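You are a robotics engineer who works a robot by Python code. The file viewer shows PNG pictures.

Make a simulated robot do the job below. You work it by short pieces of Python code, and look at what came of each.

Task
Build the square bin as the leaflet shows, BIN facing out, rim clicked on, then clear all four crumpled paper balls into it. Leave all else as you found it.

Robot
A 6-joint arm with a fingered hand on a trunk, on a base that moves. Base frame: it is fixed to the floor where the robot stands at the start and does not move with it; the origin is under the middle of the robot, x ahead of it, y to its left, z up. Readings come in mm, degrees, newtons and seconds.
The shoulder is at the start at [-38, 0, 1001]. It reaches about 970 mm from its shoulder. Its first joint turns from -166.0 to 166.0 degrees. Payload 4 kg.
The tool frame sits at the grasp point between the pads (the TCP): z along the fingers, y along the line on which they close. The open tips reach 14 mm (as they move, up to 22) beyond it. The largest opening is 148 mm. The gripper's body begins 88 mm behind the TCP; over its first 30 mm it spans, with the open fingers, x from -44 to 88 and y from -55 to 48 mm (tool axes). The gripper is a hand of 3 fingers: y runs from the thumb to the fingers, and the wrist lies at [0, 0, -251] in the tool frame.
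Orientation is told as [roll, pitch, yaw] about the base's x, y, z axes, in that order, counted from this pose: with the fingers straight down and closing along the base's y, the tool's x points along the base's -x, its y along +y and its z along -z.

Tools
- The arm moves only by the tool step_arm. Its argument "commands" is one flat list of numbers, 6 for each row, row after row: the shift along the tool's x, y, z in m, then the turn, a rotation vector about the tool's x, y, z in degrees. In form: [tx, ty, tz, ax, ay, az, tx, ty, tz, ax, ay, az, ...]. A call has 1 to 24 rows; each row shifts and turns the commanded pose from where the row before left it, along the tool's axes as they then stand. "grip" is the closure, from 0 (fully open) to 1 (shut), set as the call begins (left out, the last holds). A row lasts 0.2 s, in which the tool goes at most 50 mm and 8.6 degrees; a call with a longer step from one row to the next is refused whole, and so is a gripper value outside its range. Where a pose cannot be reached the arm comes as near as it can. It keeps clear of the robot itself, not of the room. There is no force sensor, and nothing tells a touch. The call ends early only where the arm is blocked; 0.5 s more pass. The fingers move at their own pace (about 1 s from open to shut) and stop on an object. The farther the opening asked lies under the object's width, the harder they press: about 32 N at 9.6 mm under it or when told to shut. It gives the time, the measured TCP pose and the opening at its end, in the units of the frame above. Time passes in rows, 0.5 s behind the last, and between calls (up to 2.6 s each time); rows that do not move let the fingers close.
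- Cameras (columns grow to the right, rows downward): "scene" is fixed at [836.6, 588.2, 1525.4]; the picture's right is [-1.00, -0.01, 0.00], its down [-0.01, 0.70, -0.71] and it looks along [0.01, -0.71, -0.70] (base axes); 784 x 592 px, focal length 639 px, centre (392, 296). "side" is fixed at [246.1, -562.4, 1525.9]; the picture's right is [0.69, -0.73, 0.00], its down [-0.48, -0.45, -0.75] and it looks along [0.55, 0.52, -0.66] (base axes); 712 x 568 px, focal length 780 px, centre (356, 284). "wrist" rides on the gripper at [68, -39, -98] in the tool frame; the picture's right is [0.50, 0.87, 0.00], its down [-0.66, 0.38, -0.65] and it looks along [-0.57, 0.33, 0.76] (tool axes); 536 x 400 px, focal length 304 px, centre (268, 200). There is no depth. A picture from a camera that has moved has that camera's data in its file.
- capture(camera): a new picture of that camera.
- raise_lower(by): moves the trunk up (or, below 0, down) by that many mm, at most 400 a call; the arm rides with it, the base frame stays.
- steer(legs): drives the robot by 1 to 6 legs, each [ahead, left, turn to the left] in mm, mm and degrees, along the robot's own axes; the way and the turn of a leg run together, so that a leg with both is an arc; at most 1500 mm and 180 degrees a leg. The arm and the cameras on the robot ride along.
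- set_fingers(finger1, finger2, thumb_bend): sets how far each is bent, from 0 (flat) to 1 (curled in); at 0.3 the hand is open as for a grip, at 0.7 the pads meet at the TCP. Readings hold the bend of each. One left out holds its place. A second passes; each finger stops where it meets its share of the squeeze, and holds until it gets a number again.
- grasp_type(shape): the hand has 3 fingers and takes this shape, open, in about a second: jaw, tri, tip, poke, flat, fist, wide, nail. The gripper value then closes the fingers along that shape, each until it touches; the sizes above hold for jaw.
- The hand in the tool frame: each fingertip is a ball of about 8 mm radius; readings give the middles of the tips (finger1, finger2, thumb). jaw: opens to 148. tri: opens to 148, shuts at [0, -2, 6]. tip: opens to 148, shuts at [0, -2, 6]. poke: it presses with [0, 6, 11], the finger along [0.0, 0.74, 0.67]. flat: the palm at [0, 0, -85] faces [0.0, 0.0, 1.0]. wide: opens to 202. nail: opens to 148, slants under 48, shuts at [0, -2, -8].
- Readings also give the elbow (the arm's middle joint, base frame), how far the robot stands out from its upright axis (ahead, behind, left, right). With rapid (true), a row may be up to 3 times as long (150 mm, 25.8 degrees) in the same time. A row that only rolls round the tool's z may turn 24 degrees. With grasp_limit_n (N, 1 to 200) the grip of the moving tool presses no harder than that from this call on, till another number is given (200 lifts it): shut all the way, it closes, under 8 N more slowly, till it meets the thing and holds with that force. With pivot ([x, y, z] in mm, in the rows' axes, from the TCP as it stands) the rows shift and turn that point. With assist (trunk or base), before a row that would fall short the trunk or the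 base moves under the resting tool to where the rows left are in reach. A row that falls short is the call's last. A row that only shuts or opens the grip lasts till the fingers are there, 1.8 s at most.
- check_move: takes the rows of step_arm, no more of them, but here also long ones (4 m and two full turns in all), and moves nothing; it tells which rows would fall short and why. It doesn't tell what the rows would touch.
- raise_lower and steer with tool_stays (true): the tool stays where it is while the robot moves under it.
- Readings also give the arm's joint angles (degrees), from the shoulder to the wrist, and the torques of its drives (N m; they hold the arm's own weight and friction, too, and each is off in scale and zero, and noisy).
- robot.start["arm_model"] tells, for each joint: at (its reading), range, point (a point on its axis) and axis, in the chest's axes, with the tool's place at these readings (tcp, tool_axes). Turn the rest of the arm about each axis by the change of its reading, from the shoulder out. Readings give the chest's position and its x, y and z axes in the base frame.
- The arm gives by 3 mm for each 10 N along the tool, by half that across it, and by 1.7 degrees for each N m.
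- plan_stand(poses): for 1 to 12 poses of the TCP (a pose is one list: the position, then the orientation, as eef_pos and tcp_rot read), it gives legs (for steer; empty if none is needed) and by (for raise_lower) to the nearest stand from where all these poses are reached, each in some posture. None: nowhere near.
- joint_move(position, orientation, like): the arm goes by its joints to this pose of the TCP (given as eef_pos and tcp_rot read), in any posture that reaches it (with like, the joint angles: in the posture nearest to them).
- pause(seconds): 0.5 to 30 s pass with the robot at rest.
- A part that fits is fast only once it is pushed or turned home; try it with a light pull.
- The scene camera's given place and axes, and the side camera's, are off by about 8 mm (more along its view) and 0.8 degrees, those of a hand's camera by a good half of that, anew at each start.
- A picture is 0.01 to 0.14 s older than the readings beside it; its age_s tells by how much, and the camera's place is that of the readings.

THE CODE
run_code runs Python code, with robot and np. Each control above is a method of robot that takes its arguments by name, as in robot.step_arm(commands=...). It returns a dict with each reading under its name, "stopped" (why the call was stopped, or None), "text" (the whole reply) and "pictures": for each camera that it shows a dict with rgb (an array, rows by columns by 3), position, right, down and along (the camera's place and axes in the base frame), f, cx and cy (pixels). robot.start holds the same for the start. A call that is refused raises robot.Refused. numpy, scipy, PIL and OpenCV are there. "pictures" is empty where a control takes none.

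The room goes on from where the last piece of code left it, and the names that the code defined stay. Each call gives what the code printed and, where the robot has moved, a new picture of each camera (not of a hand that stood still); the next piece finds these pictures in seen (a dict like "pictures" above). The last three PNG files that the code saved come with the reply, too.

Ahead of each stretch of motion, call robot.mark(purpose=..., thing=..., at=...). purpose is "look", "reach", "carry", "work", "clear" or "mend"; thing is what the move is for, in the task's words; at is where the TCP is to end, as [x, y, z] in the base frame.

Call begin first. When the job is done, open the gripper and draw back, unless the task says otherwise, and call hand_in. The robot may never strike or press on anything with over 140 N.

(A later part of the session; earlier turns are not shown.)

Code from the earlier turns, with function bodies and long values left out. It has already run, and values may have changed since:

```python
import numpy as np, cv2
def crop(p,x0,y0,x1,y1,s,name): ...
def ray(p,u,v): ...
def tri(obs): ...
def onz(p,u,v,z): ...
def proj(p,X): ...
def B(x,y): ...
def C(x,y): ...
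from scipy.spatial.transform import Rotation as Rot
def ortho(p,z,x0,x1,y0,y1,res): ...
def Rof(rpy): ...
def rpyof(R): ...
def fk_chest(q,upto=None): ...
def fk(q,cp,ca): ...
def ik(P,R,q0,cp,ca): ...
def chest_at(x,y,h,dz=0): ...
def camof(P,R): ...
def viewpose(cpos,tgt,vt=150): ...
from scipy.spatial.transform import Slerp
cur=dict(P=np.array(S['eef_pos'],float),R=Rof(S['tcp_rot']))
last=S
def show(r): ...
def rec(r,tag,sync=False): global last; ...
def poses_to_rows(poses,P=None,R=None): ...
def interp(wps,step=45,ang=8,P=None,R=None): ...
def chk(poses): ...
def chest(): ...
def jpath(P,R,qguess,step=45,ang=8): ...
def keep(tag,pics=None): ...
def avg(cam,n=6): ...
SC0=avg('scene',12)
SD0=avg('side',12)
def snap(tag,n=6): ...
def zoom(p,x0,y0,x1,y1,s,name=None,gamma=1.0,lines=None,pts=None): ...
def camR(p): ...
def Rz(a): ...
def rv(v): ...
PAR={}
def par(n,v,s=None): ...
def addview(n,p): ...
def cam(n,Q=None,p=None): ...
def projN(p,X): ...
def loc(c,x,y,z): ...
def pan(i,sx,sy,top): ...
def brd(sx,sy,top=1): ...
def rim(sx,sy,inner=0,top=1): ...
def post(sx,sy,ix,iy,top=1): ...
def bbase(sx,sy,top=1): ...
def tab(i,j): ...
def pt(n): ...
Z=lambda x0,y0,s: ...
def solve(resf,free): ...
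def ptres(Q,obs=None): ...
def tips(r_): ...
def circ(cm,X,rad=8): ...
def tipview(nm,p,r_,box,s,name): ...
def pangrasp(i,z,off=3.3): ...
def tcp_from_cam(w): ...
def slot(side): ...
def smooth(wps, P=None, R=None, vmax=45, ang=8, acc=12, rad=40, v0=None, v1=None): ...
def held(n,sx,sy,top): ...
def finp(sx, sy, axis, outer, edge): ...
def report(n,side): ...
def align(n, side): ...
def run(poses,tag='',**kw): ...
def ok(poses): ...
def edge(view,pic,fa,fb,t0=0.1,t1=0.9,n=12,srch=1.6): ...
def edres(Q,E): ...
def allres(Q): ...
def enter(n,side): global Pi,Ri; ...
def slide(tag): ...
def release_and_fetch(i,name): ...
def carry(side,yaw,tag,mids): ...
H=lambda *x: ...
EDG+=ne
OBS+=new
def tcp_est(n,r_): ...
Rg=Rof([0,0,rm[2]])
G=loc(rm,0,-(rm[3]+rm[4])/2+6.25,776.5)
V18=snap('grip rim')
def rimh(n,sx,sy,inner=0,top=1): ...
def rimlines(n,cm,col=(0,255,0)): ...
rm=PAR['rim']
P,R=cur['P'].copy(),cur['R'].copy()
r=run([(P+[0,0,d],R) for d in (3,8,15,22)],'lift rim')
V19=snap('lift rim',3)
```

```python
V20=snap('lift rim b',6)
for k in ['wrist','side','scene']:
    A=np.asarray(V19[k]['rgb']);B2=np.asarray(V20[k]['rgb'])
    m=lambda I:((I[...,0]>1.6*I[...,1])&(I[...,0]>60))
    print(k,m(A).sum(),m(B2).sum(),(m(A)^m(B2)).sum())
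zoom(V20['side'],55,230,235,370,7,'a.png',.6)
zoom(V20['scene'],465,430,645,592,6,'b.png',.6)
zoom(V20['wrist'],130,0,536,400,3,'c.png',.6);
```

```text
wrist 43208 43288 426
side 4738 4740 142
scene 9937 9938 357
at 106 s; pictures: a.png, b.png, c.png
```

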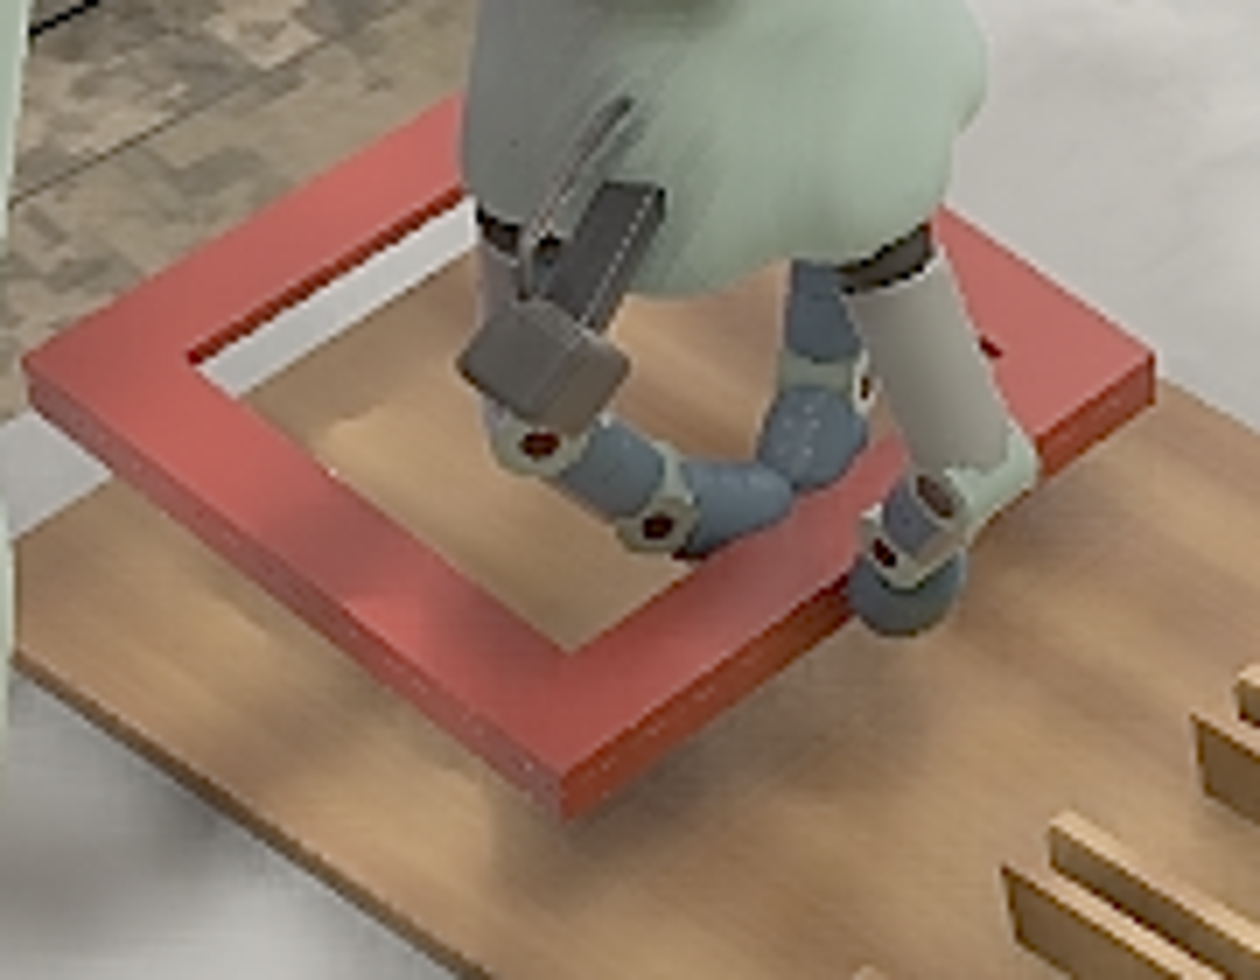

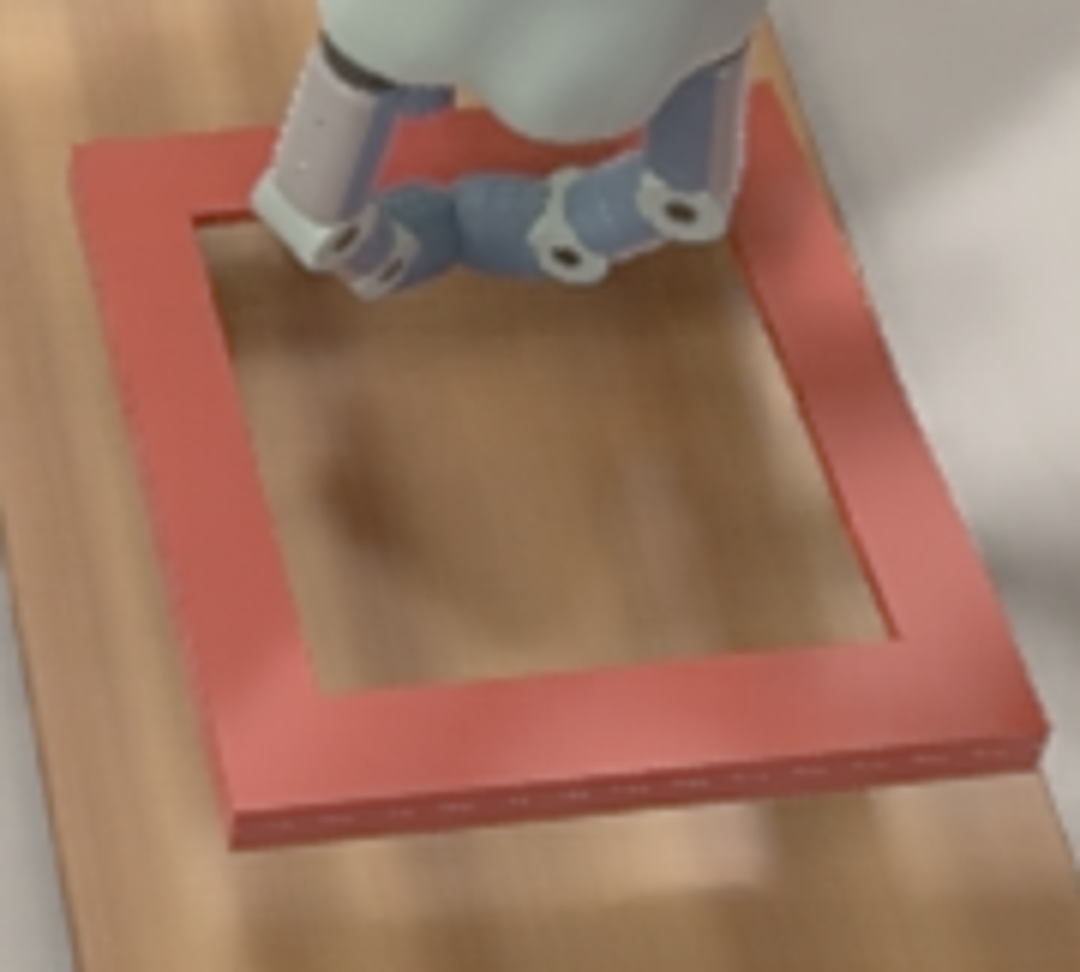

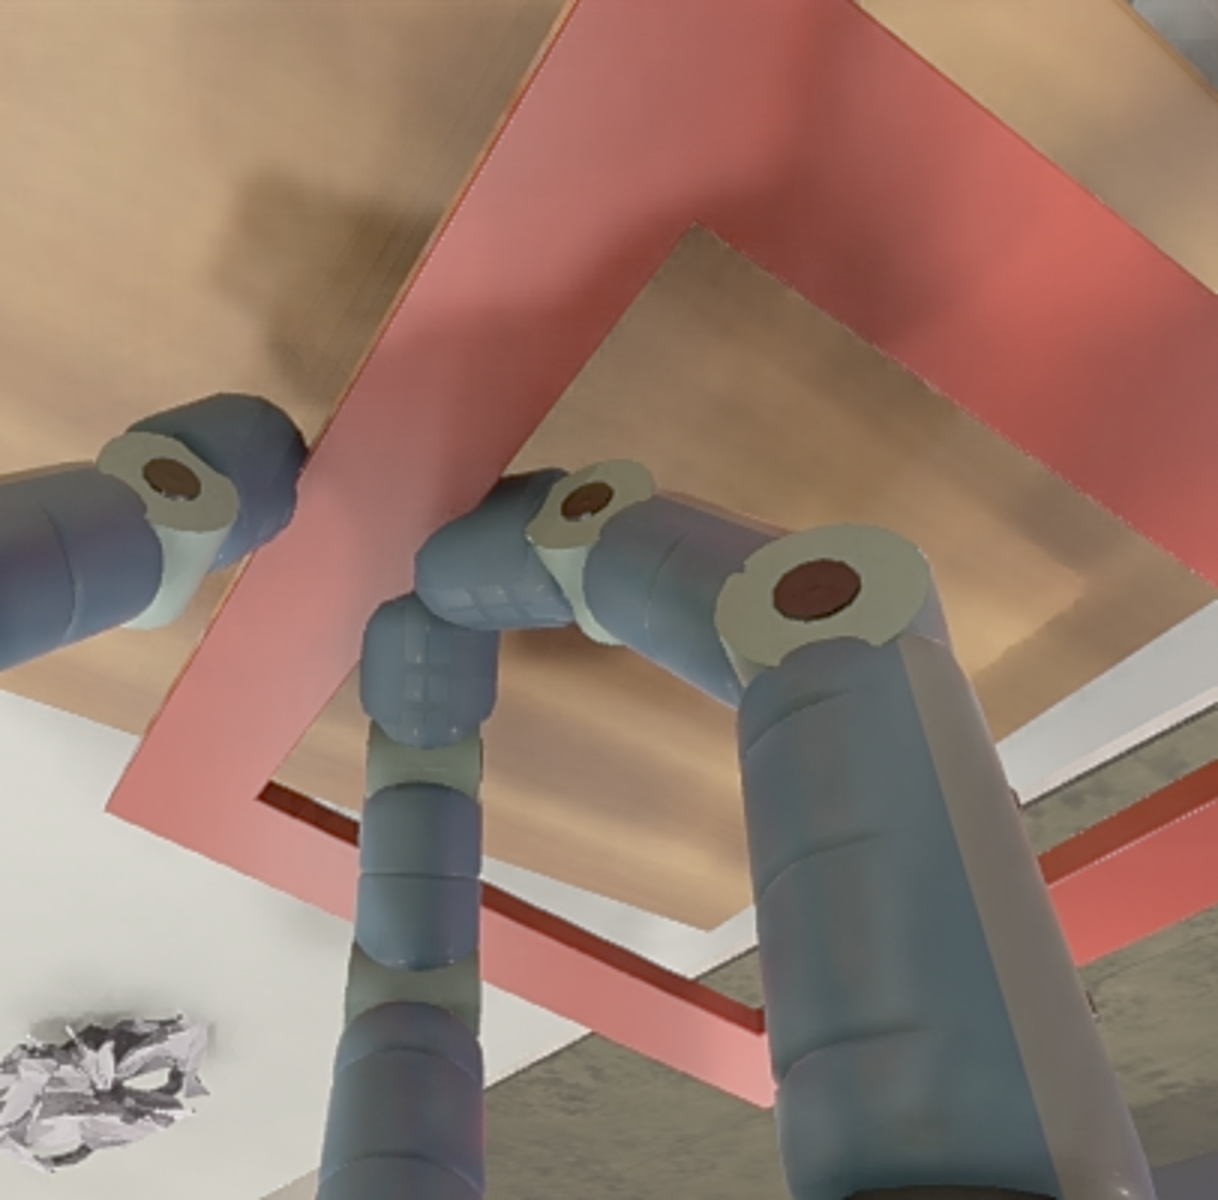

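```python
addview('w20',V20['wrist']);a=Z(55,230,7);b=Z(465,430,6);c=Z(130,0,3);H=lambda *x:rimh('r19',*x)
new=[('side',H(-1,1),a(20,360)),('side',H(-1,-1),a(562,778)),('side',H(1,-1),a(1154,350)),('side',H(-1,1,1),a(186,357)),('side',H(-1,-1,1),a(571,653)),
('scene',H(1,-1),b(74,144)),('scene',H(-1,-1),b(769,82)),('scene',H(-1,1),b(1051,728)),('scene',H(1,1),b(232,811)),('scene',H(1,-1,1),b(190,214)),('scene',H(-1,1,1),b(902,640)),('scene',H(1,1,1),b(319,695)),
('w20',H(-1,-1,1),c(693,222)),('w20',H(1,-1,1),c(255,798)),('w20',H(1,-1),c(105,808)),('w20',H(1,1),c(769,1109)),('w20',H(1,1,1),c(762,1036))]
OBS+=new;SDV=solve(allres,PAR.keys())
for n in ['r19','rim','bin','v_w20']: print(n,PAR[n].round(2),SDV[n].round(2))
print(ptres(PAR,new).round(1).reshape(-1,2).T)
c_=PAR['r19'];Rr=rv([c_[3],c_[4],0])@Rz(c_[5])
print('tips in rim frame',((tips(last)-c_[:3])@Rr).round(1),tcp_est('w20',last),cur['P'])
def rimalign(n,dz):
    c=PAR[n];b=PAR['bin'];Rp=rv([c[3],c[4],0])@Rz(c[5]);dR=Rz(b[2])@Rp.T
    print('dR',Rot.from_matrix(dR).as_rotvec(degrees=True).round(2))
    return np.array([b[0],b[1],b[5]+dz])+dR@(cur['P']-c[:3]),dR@cur['R']
Ph,Rh=rimalign('r19',13+12);print(Ph,rpyof(Rh),ik(Ph,Rh,[55,12,0,110,12,50,-150],*chest()))
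```

```text
r19 [649.3  226.47 807.84   8.14   1.61   5.76] [0.51 0.59 2.75 0.13 0.19 0.09]
rim [650.23 227.77   5.4   77.35  56.05 773.93] [0.5  0.58 0.09 0.13 0.12 2.76]
bin [ 593.36 -375.11   -0.01   73.11   12.48  903.87   75.15  764.01] [0.44 0.42 0.07 0.13 0.07 2.75 0.36 2.83]
v_w20 [ 0.9  -0.18 -1.43 -0.01 -0.06  0.02] [0.5  0.49 0.53 0.09 0.09 0.08]
[[ 0.  -0.1  0.4 -0.6  0.2 -0.7 -0.1  0.1  0.5 -0.2 -0.6  0.2  0.2  0.5 -0.1 -0.5 -0.2]
 [-0.4 -0.   0.3 -0.1  0.3  0.2 -0.1  0.1  0.1  0.3 -0.4  0.  -0.4  0.1  0.7 -0.1  0.1]]
tips in rim frame [[ -5.2 -54.3  -1.3]
 [  3.8 -54.2  -2.3]
 [ -0.8 -85.1  -2.8]] (array([657.1, 168. , 797.1]), array([655.7, 168.1, 798.1]), [654.9, 164.8, 797.8], array([655.3, 165.7, 797.4])) [655.46454119 167.26349095 798.5       ]
dR [-8.22 -1.2  -5.76]
[ 593.60942069 -435.36473658  928.18902598] [-8.25971592 -0.83082608 -0.25896563] (array([  52.3,    4.8,    0. ,  115.8,    5.9,   45.7, -143.6]), 0.0)
at 106 s; pictures: none, as the robot has not moved
```

```python
P,R=cur['P'].copy(),cur['R'].copy()
sl=Slerp([0,1],Rot.from_matrix([R,Rh]))
ps=smooth([([648,120,880],sl(.4).as_matrix()),([622,-110,945],sl(.8).as_matrix()),(Ph+[0,0,14],Rh),(Ph,Rh)],vmax=36,acc=8,v0=6,v1=5,rad=40)
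print(len(ps),np.array([p for p,_ in ps]).round()[::2])
robot.mark(purpose='carry',thing='rim',at=[float(Ph[0]),float(Ph[1]),907.])
r=run(ps,'carry rim');print(r['fingertips'])
V21=snap('hover rim')
b_=PAR['bin'];par('r21',[b_[0],b_[1],b_[5]+25,0,0,0],50)
zoom(V21['side'],330,400,630,568,4.5,'a.png',.7)
zoom(V21['scene'],470,90,620,220,8,'b.png',.7)
zoom(V21['wrist'],130,0,536,400,3,'c.png',.6);
```

```text
23 [[ 655.  164.  804.]
 [ 652.  146.  834.]
 [ 646.  105.  880.]
 [ 639.   39.  903.]
 [ 631.  -29.  922.]
 [ 624.  -98.  940.]
 [ 617. -168.  944.]
 [ 611. -240.  944.]
 [ 604. -311.  943.]
 [ 598. -382.  943.]
 [ 594. -428.  939.]
 [ 594. -435.  928.]]
{'stopped': None, 'eef_pos': [592.6, -436.8, 926.8], 'tcp_rot': [-8.4, -0.8, -0.2], 'width': 27.6, 'bend': [0.72, 0.72, 0.62], 'joint angles': [52.6, 5.2, 0.0, 115.7, 5.9, 45.4, -143.9], 'joint torques': [0.63, -9.78, -0.15, -4.72, -0.16, -0.3, -0.09], 'robot x, y, heading': [348.4, -99.9, 1.2], 'stands out': [295.0, 316.0, 363.0, 404.0], 'trunk travel left (down, up)': [-150.0, 167.0]}
err [-1.  -1.4 -1.4] [-0.14  0.03  0.06]
[[4.7, 8.3, -1.0], [-4.3, 8.6, 0.1], [0.2, -21.9, 4.9]]
at 111 s; pictures: scene, wrist, side, a.png, b.png, c.png
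```

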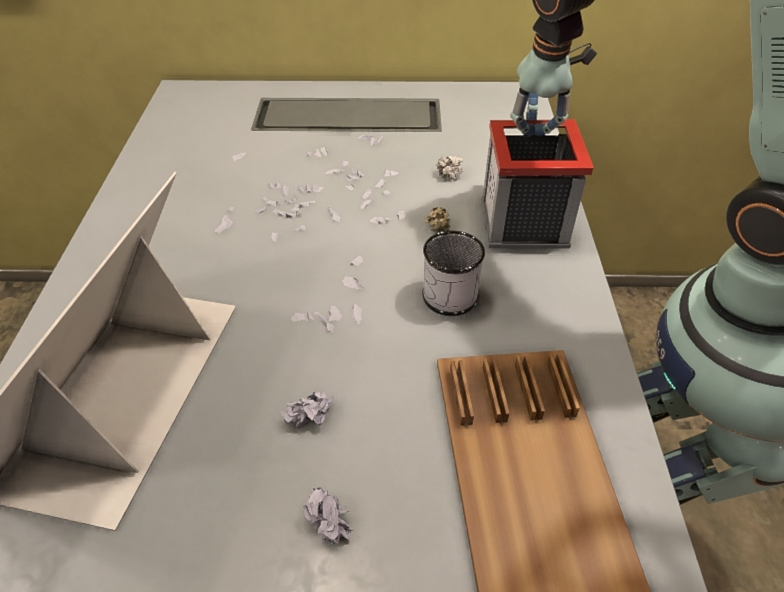

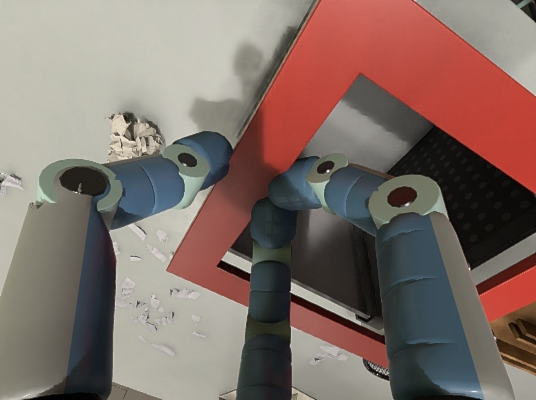

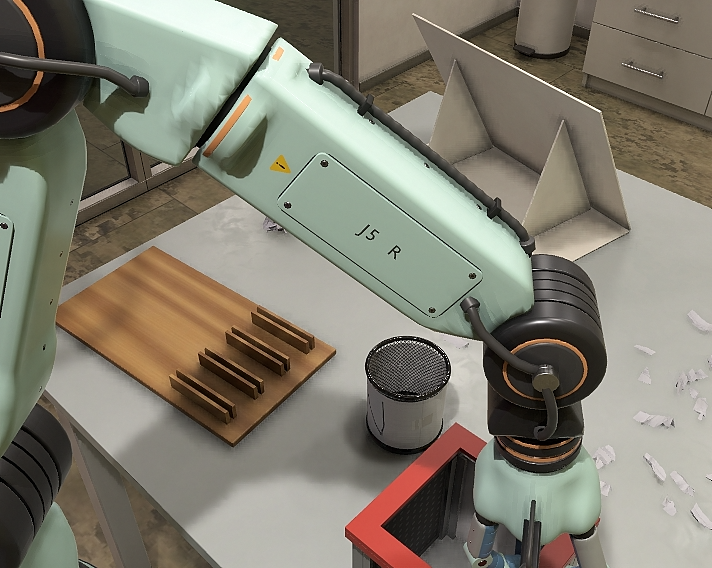

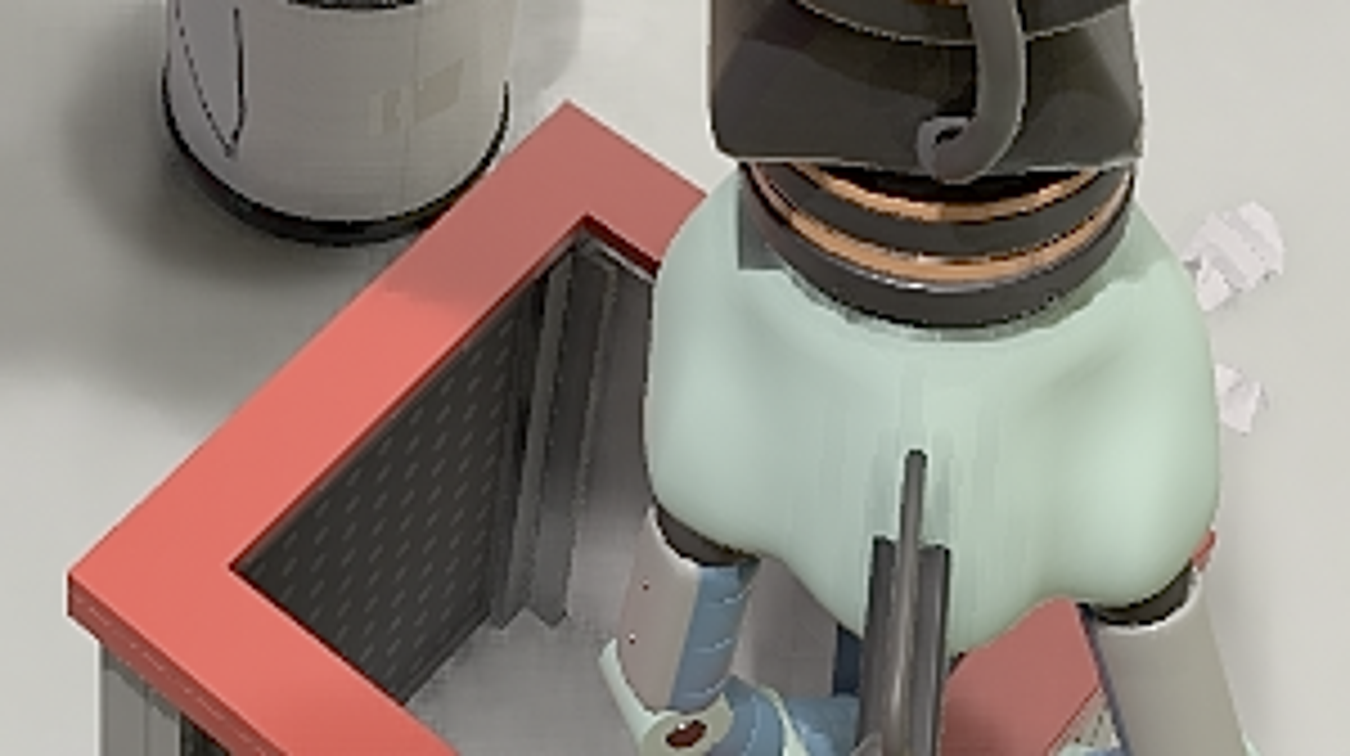

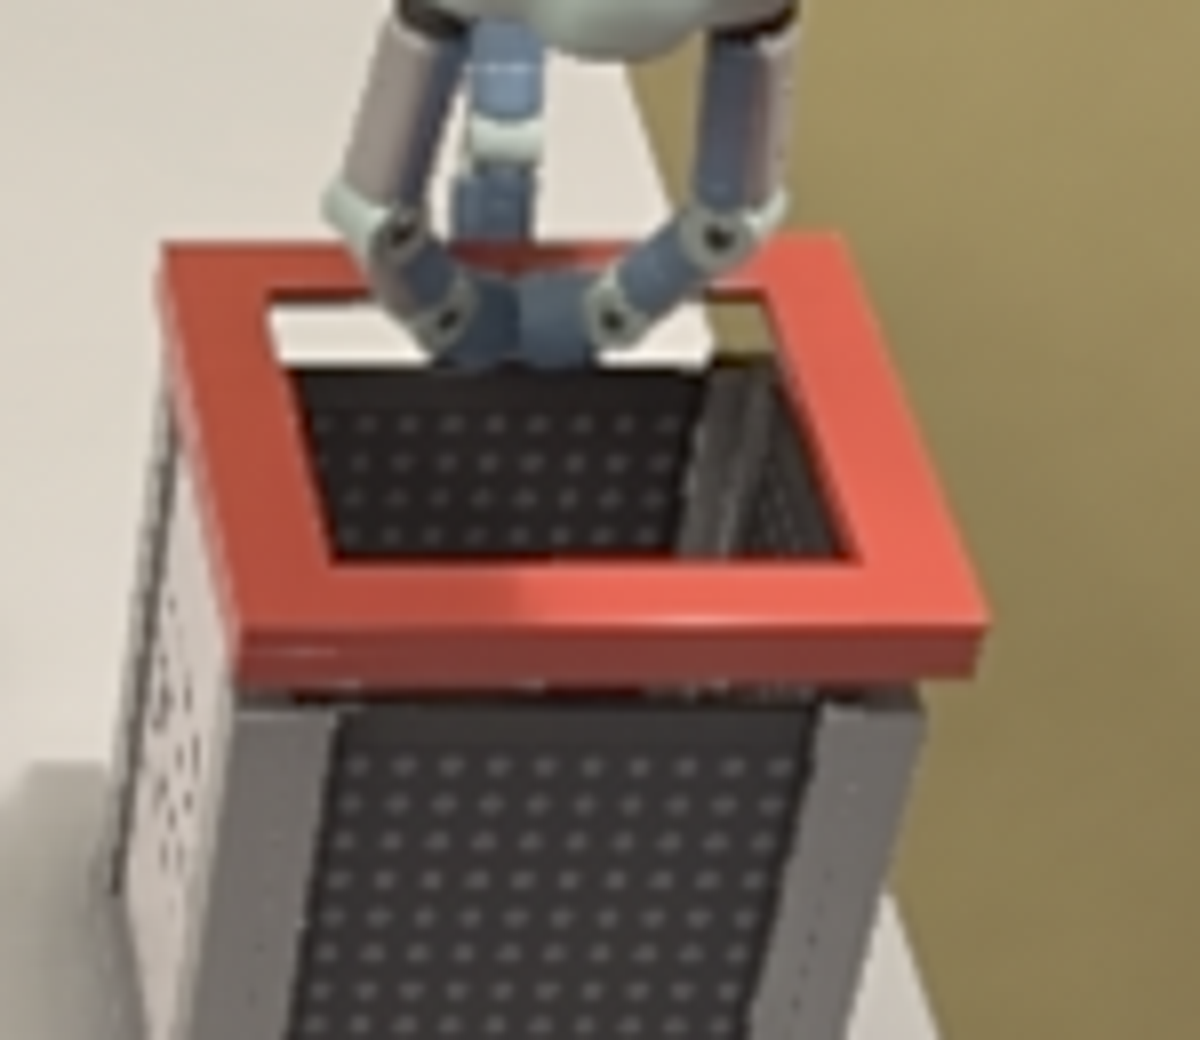

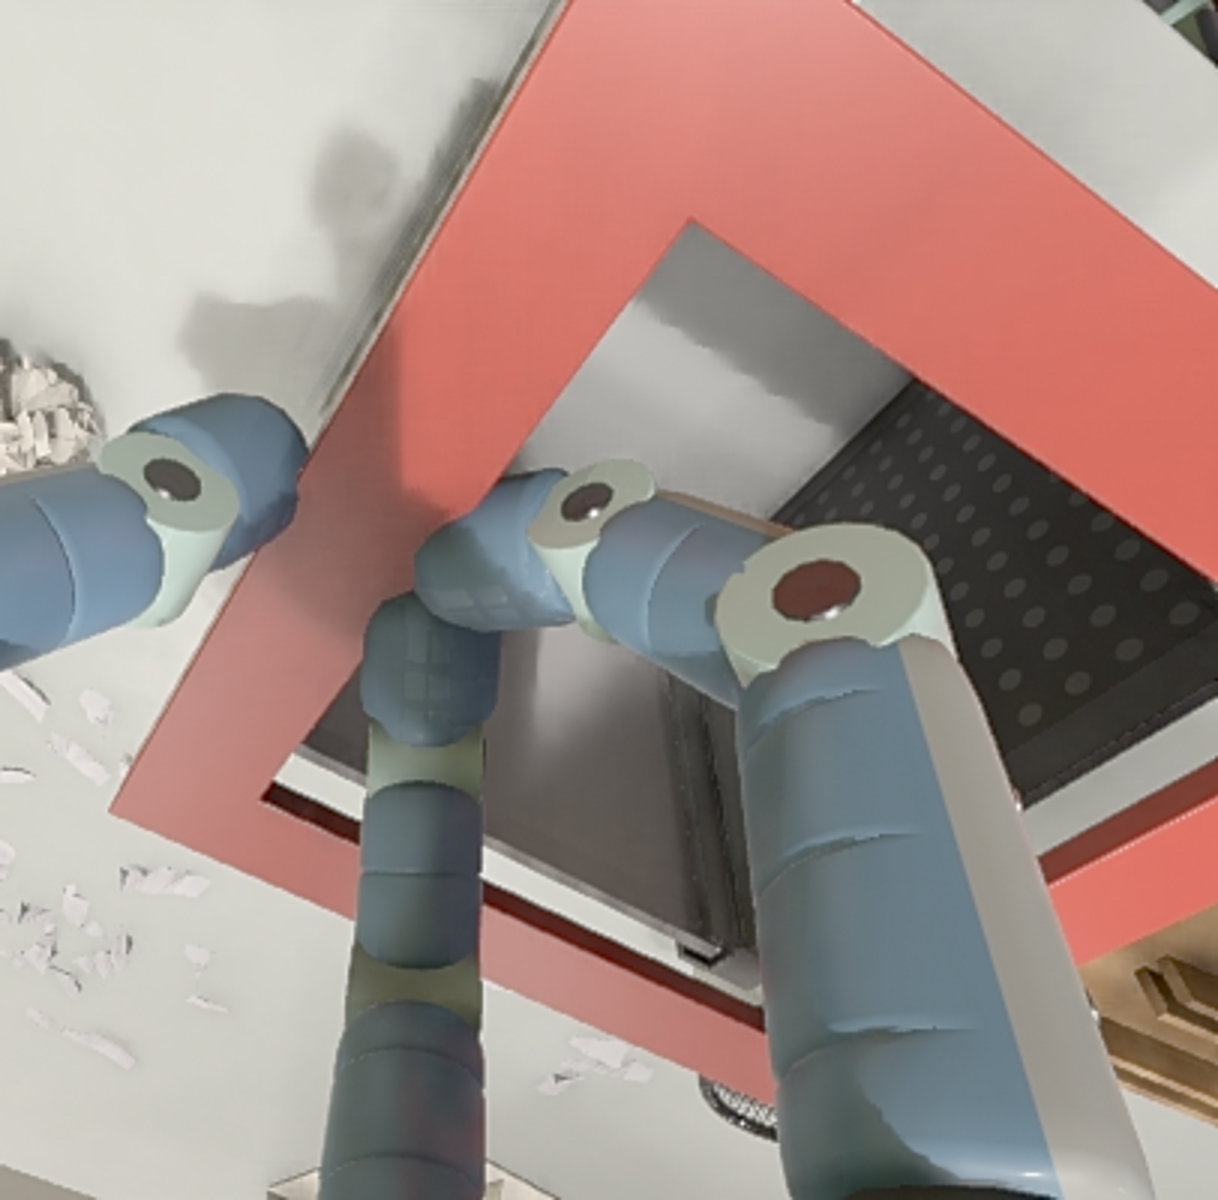

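```python
addview('w21',V21['wrist']);a=Z(330,400,4.5);b=Z(470,90,8);c=Z(130,0,3);H=lambda *x:rimh('r21',*x)
new=[('side',H(-1,1),a(67,576)),('side',H(1,1),a(567,99)),('side',H(-1,1,1),a(229,568)),('side',H(1,1,1),a(586,215)),
('scene',H(1,-1),b(162,243)),('scene',H(-1,-1),b(840,232)),('scene',H(-1,1),b(992,620)),('scene',H(1,1),b(240,628)),('scene',H(1,-1,1),b(266,290)),('scene',H(-1,1,1),b(862,560)),('scene',H(1,1,1),b(331,566)),
('w21',H(-1,-1,1),c(691,216)),('w21',H(1,-1,1),c(259,799)),('w21',H(1,-1),c(108,810)),('w21',post(1,1,0,1),c(718,979))]
OBS+=new;SDV=solve(allres,PAR.keys());print(PAR['r21'].round(2),PAR['bin'].round(2))
sd_,sc_=V21['side'],V21['scene']
ne=[edge('side',sd_,H(-1,1),H(1,1),.05,.55),edge('side',sd_,H(1,1),H(1,-1),.03,.18),edge('side',sd_,H(-1,1,1),H(1,1,1)),edge('side',sd_,H(-1,1,1),H(-1,-1,1),.05,.35),
edge('scene',sc_,H(1,-1),H(-1,-1),.03,.2),edge('scene',sc_,H(-1,-1),H(-1,1)),edge('scene',sc_,H(1,1,1),H(-1,1,1)),edge('scene',sc_,H(1,-1,1),H(1,1,1)),
edge('side',sd_,post(-1,1,0,0),post(-1,1,0,0,0),.15,.3),edge('scene',sc_,post(-1,1,0,0),post(-1,1,0,0,0),.1,.85),
edge('side',SD0,post(-1,1,0,0),post(-1,1,0,0,0),.03,.3),edge('side',SD0,post(1,-1,0,0),post(1,-1,0,0,0),.03,.3),edge('scene',SC0,post(-1,1,0,0),post(-1,1,0,0,0),.1,.85),edge('scene',SC0,post(1,-1,0,0),post(1,-1,0,0,0),.1,.85),
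edge('w21',V21['wrist'],H(-1,-1,1),H(-1,1,1),.03,.6),edge('w21',V21['wrist'],H(1,-1),H(1,1),.03,.3)]
EDG+=ne;print([len(e[3]) for e in ne]);SDV=solve(allres,PAR.keys())
for n in ['r21','rim','bin','v_w21']: print(n,PAR[n].round(2),SDV[n].round(2))
print(ptres(PAR,new).round(1).reshape(-1,2).T,[float(edres(PAR,[e]).mean().round(2)) for e in ne if len(e[3])>2])
print(rimalign('r21',13),cur['P'])
```

```text
[ 591.12 -377.22  929.59    0.23    0.71    0.43] [ 593.19 -375.15    0.     73.06   12.45  904.65   75.2   764.83]
[12, 12, 12, 12, 12, 12, 12, 12, 12, 12, 12, 12, 12, 12, 7, 12]
r21 [ 591.23 -376.82  930.09    0.12    0.66    0.38] [0.41 0.4  2.54 0.13 0.12 0.09]
rim [650.3  227.83   5.4   77.42  56.09 774.61] [0.49 0.57 0.09 0.11 0.09 2.58]
bin [ 593.25 -375.21   -0.02   73.19   12.51  904.81   75.19  764.89] [0.41 0.39 0.07 0.1  0.06 2.55 0.35 2.64]
v_w21 [ 0.32 -0.22  1.25  0.11 -0.06 -0.07] [0.51 0.45 0.41 0.09 0.09 0.08]
[[-0.1  0.  -0.5  0.2 -0.2 -0.  -0.1  0.1 -0.1  0.5 -0.  -0.1 -0.  -0.  -3.1]
 [-1.   0.1 -0.2 -0.1 -0.2  0.4 -0.2 -0.3 -0.1  0.2  0.1  0.8  0.2  0.5 -1.1]] [0.01, -0.01, -0.12, -0.04, -0.01, -0.04, 0.04, -0.03, 0.05, 0.02, 0.04, -0.1, 0.04, -0.03, 0.08, 0.02]
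dR [-0.12 -0.66 -0.41]
(array([ 595.23425129, -433.7800037 ,  916.05491486]), array([[-0.9995943 ,  0.01526277,  0.02404744],
       [ 0.01159333,  0.98922433, -0.14594799],
       [-0.02601589, -0.14560999, -0.98899995]])) [ 593.60942069 -435.36473658  928.18902598]
at 111 s; pictures: none, as the robot has not moved
```

```python
OBS.remove(new[-1])
Pr,Rr_=rimalign('r21',0)
ps=[(Pr+[0,0,d],Rr_) for d in (20,17,15,13,11,9,7,5)];ps[0]=((cur['P']+3*ps[0][0])/4,Rr_)
robot.mark(purpose='work',thing='rim',at=[float(Pr[0]),float(Pr[1]),float(Pr[2]+3)])
r=run(ps,'lower rim');print(r['fingertips'])
V22=snap('lower rim')
b_=PAR['bin'];par('r22',[b_[0],b_[1],b_[5]+5,0,0,0],50)
zoom(V22['side'],330,400,630,568,4.5,'a.png',.7,lines=rimlines('r22',cam('side')))
zoom(V22['scene'],470,90,620,220,8,'b.png',.7,lines=rimlines('r22',cam('scene')))
zoom(V22['wrist'],130,0,536,400,3,'c.png',.6);
```

```text
dR [-0.12 -0.66 -0.41]
{'stopped': None, 'eef_pos': [595.2, -435.7, 914.6], 'tcp_rot': [-8.8, -1.7, -0.9], 'width': 28.2, 'bend': [0.72, 0.72, 0.62], 'joint angles': [51.9, 5.9, 0.0, 117.2, 6.5, 42.4, -143.1], 'joint torques': [-0.28, -3.8, 0.05, -0.42, 0.45, 0.33, -0.21], 'robot x, y, heading': [348.4, -99.9, 1.2], 'stands out': [296.0, 316.0, 364.0, 401.0], 'trunk travel left (down, up)': [-150.0, 167.0]}
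err [-0.  -1.9  6.5] [-0.43 -0.2  -0.25]
[[5.9, 8.0, -0.8], [-5.2, 9.0, -1.8], [0.2, -21.9, 4.9]]
at 113 s; pictures: scene, wrist, side, a.png, b.png, c.png
```

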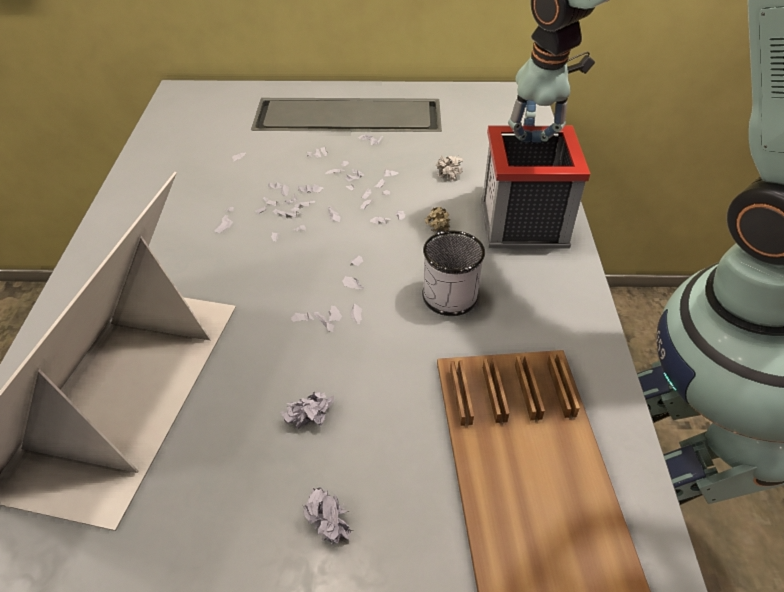

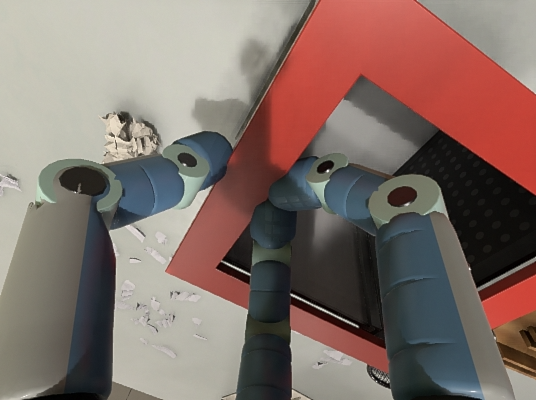

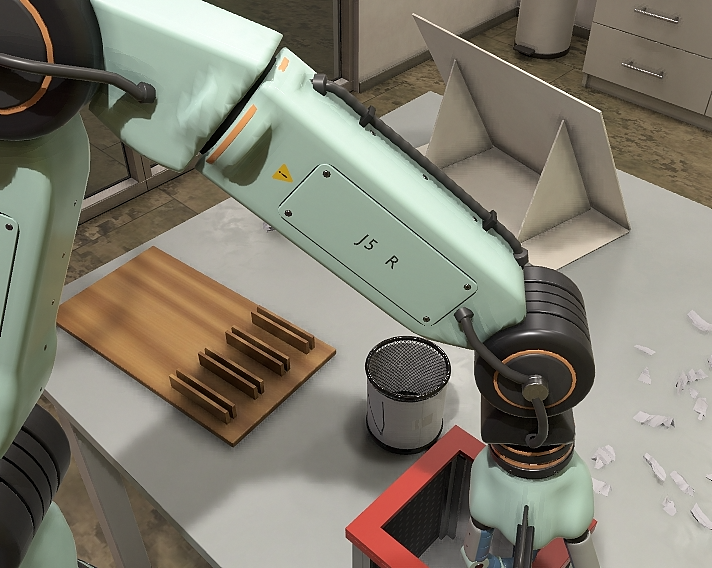

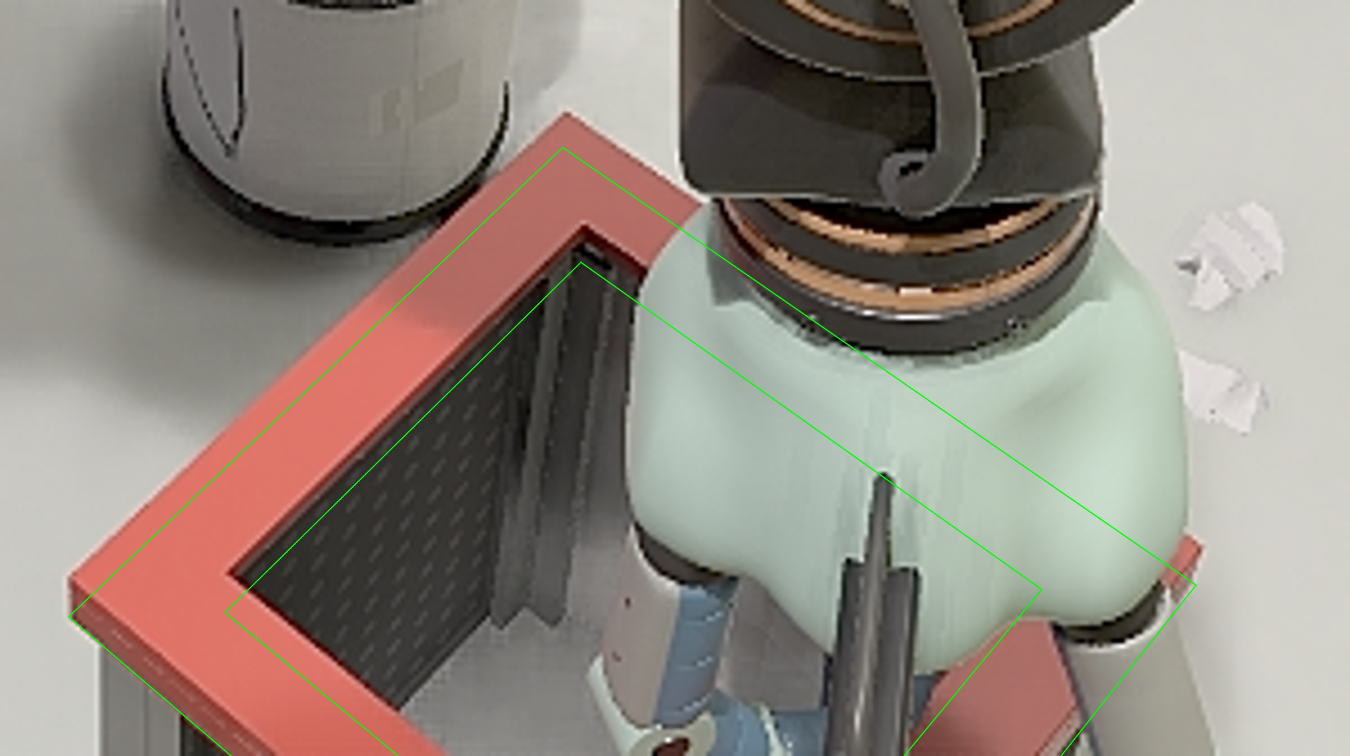

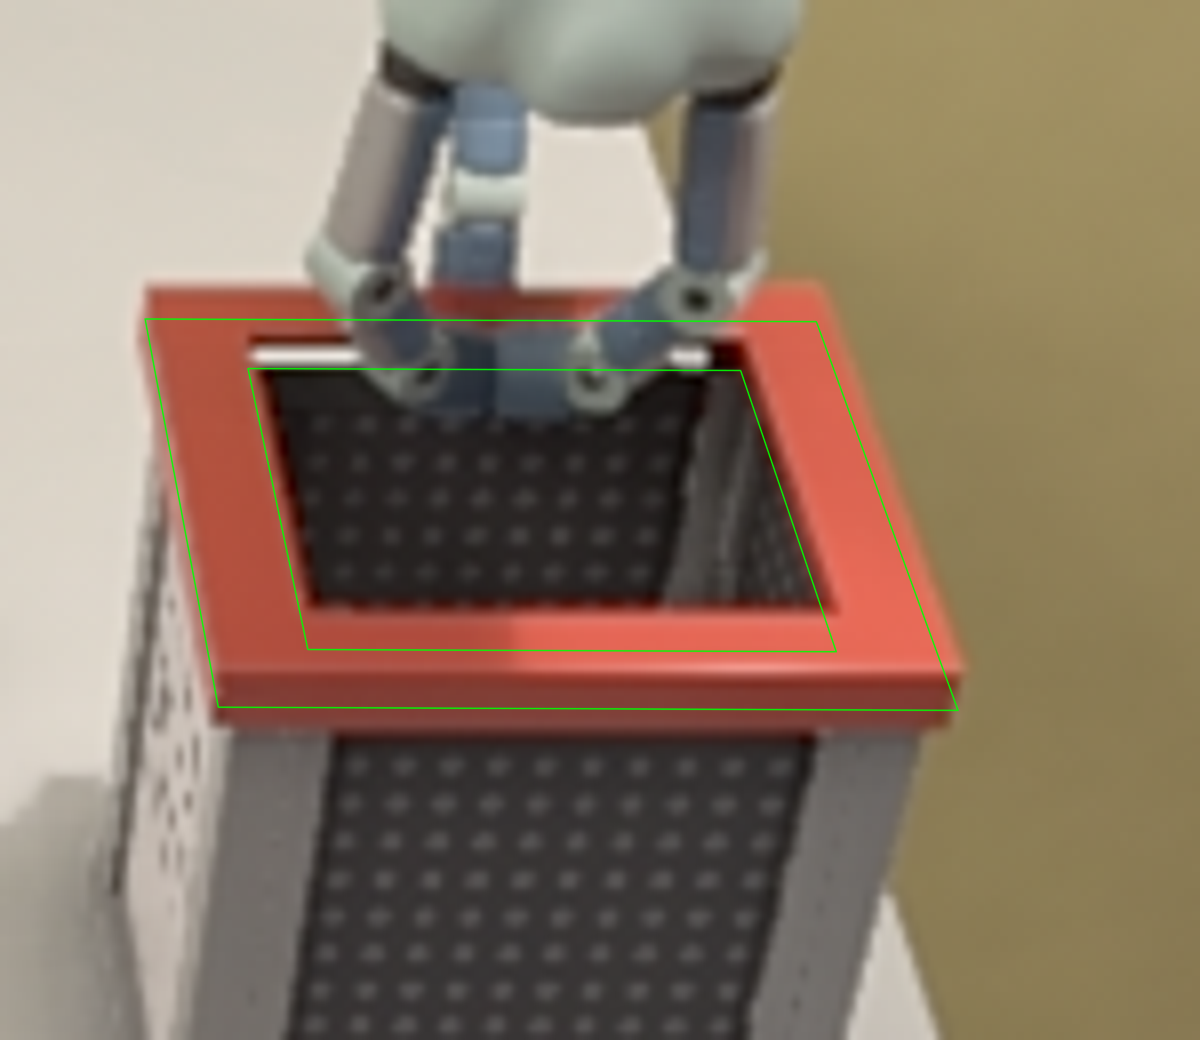

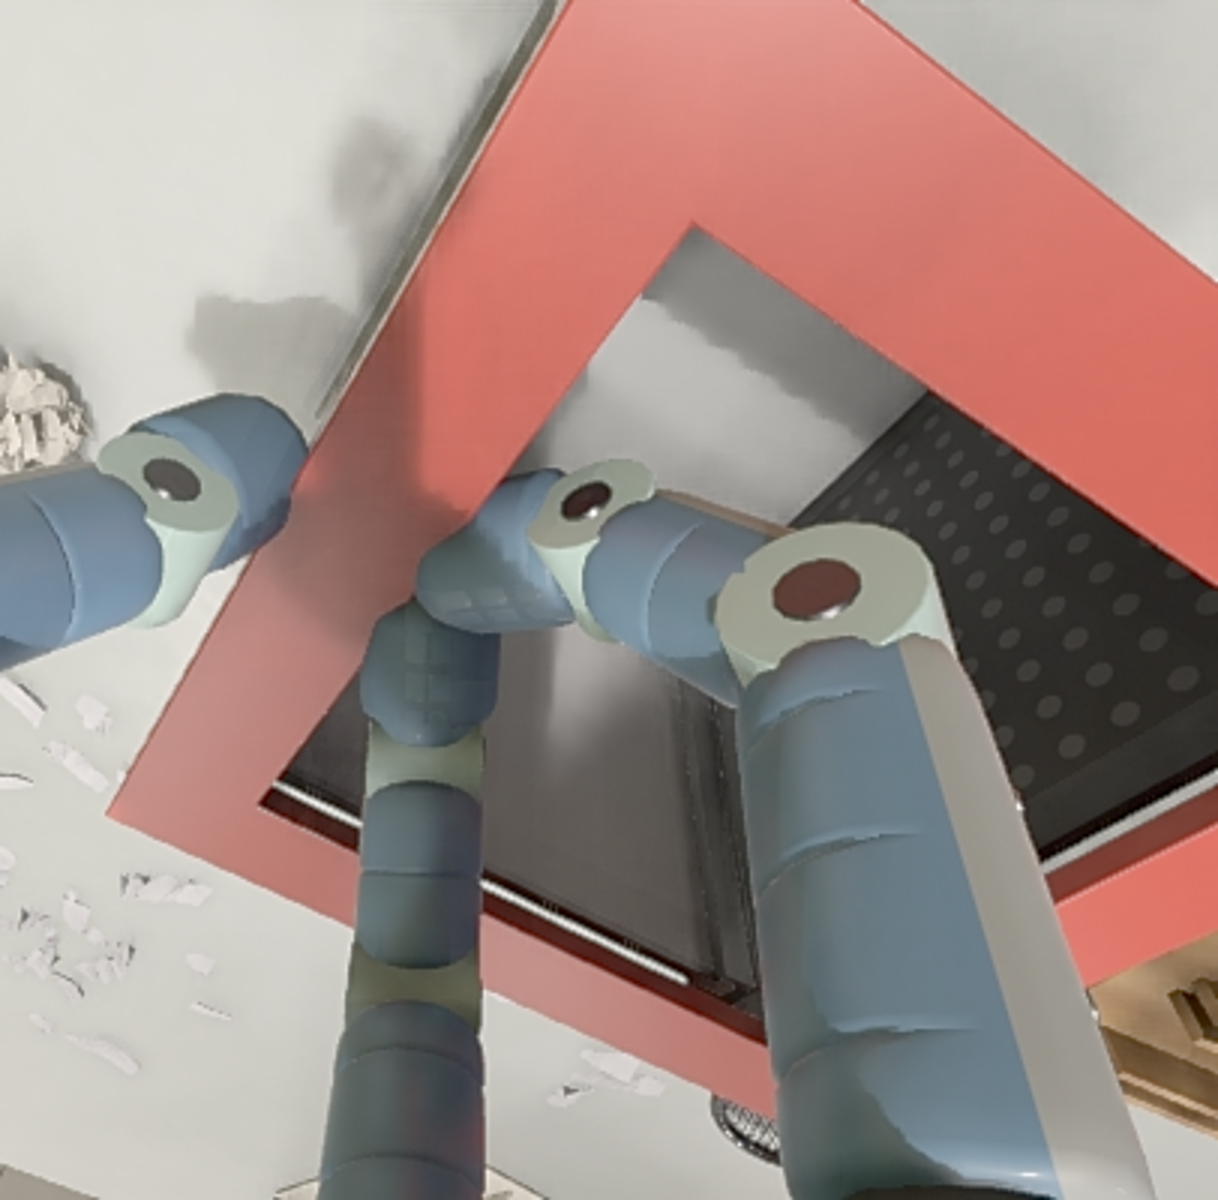

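```python
addview('w22',V22['wrist']);a=Z(330,400,4.5);b=Z(470,90,8);c=Z(130,0,3);H=lambda *x:rimh('r22',*x)
new=[('side',H(-1,1),a(69,580)),('side',H(1,1),a(566,111)),('side',H(-1,1,1),a(228,573)),('side',H(1,1,1),a(584,225)),('side',H(1,-1),a(1205,548)),
('scene',H(1,-1),b(147,287)),('scene',H(-1,-1),b(823,283)),('scene',H(-1,1),b(965,670)),('scene',H(1,1),b(219,673)),('scene',H(1,-1,1),b(247,336)),('scene',H(-1,1,1),b(838,612)),('scene',H(1,1,1),b(310,610)),
('w22',H(-1,-1,1),c(692,221)),('w22',H(1,-1,1),c(256,805)),('w22',H(1,-1),c(105,815))]
OBS+=new;SDV=solve(allres,PAR.keys());print(PAR['r22'].round(2),PAR['bin'].round(2))
sd_,sc_=V22['side'],V22['scene']
ne=[edge('side',sd_,H(-1,1),H(1,1),.05,.55),edge('side',sd_,H(1,1),H(1,-1),.03,.18),edge('side',sd_,H(-1,1,1),H(1,1,1)),edge('side',sd_,H(-1,1,1),H(-1,-1,1),.05,.35),
edge('scene',sc_,H(1,-1),H(-1,-1),.03,.2),edge('scene',sc_,H(-1,-1),H(-1,1)),edge('scene',sc_,H(1,1,1),H(-1,1,1)),edge('scene',sc_,H(1,-1,1),H(1,1,1)),
edge('side',sd_,post(-1,1,0,0),post(-1,1,0,0,0),.15,.3),edge('scene',sc_,post(-1,1,0,0),post(-1,1,0,0,0),.1,.85),
edge('w22',V22['wrist'],H(-1,-1,1),H(-1,1,1),.03,.6),edge('w22',V22['wrist'],H(1,-1),H(1,1),.03,.3)]
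EDG+=ne;SDV=solve(allres,PAR.keys())
for n in ['r22','rim','bin','v_w22']: print(n,PAR[n].round(2),SDV[n].round(2))
print(ptres(PAR,new).round(1).reshape(-1,2).T,[float(edres(PAR,[e]).mean().round(2)) for e in ne if len(e[3])>2])
for s in ((1,1),(1,-1),(-1,-1),(-1,1)): print(s,(H(*s)(PAR)-post(*s,0,0)(PAR)).round(2))
zoom(V22['side'],335,505,405,568,16,'a.png',.7)
zoom(V22['scene'],480,155,600,200,12,'b.png',.7);
```

```text
[ 594.68 -374.04  920.1     0.13    0.21    0.13] [ 593.32 -375.19   -0.04   73.2    12.53  904.58   75.12  764.73]
r22 [ 594.64 -373.85  920.22    0.26    0.17    0.03] [0.39 0.38 2.43 0.12 0.11 0.08]
rim [650.34 227.75   5.4   77.36  56.04 774.71] [0.49 0.56 0.08 0.1  0.08 2.48]
bin [ 593.37 -375.18   -0.04   73.21   12.53  904.63   75.12  764.78] [0.4  0.38 0.07 0.1  0.06 2.44 0.35 2.54]
v_w22 [ 0.23 -0.54  0.37  0.07  0.03  0.  ] [0.46 0.42 0.39 0.09 0.09 0.08]
[[-0.1 -0.1 -0.4 -0.  -0.4 -0.3 -0.3 -0.1 -0.   0.2  0.4 -0.1  0.1 -0.3 -0.4]
 [-0.7 -0.2  0.  -0.1  0.  -0.3  0.3 -0.  -0.5 -0.3  0.   0.2  0.7 -0.1 -0.1]] [0.02, -0.02, -0.07, -0.03, 0.06, -0.05, 0.04, -0.06, 0.04, 0.04, 0.02, 0.02]
(1, 1) [ 5.32  5.58 15.71]
(1, -1) [ 5.52 -2.71 15.02]
(-1, -1) [-2.78 -2.92 15.48]
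(-1, 1) [-2.98  5.38 16.18]
at 113 s; pictures: a.png, b.png
```

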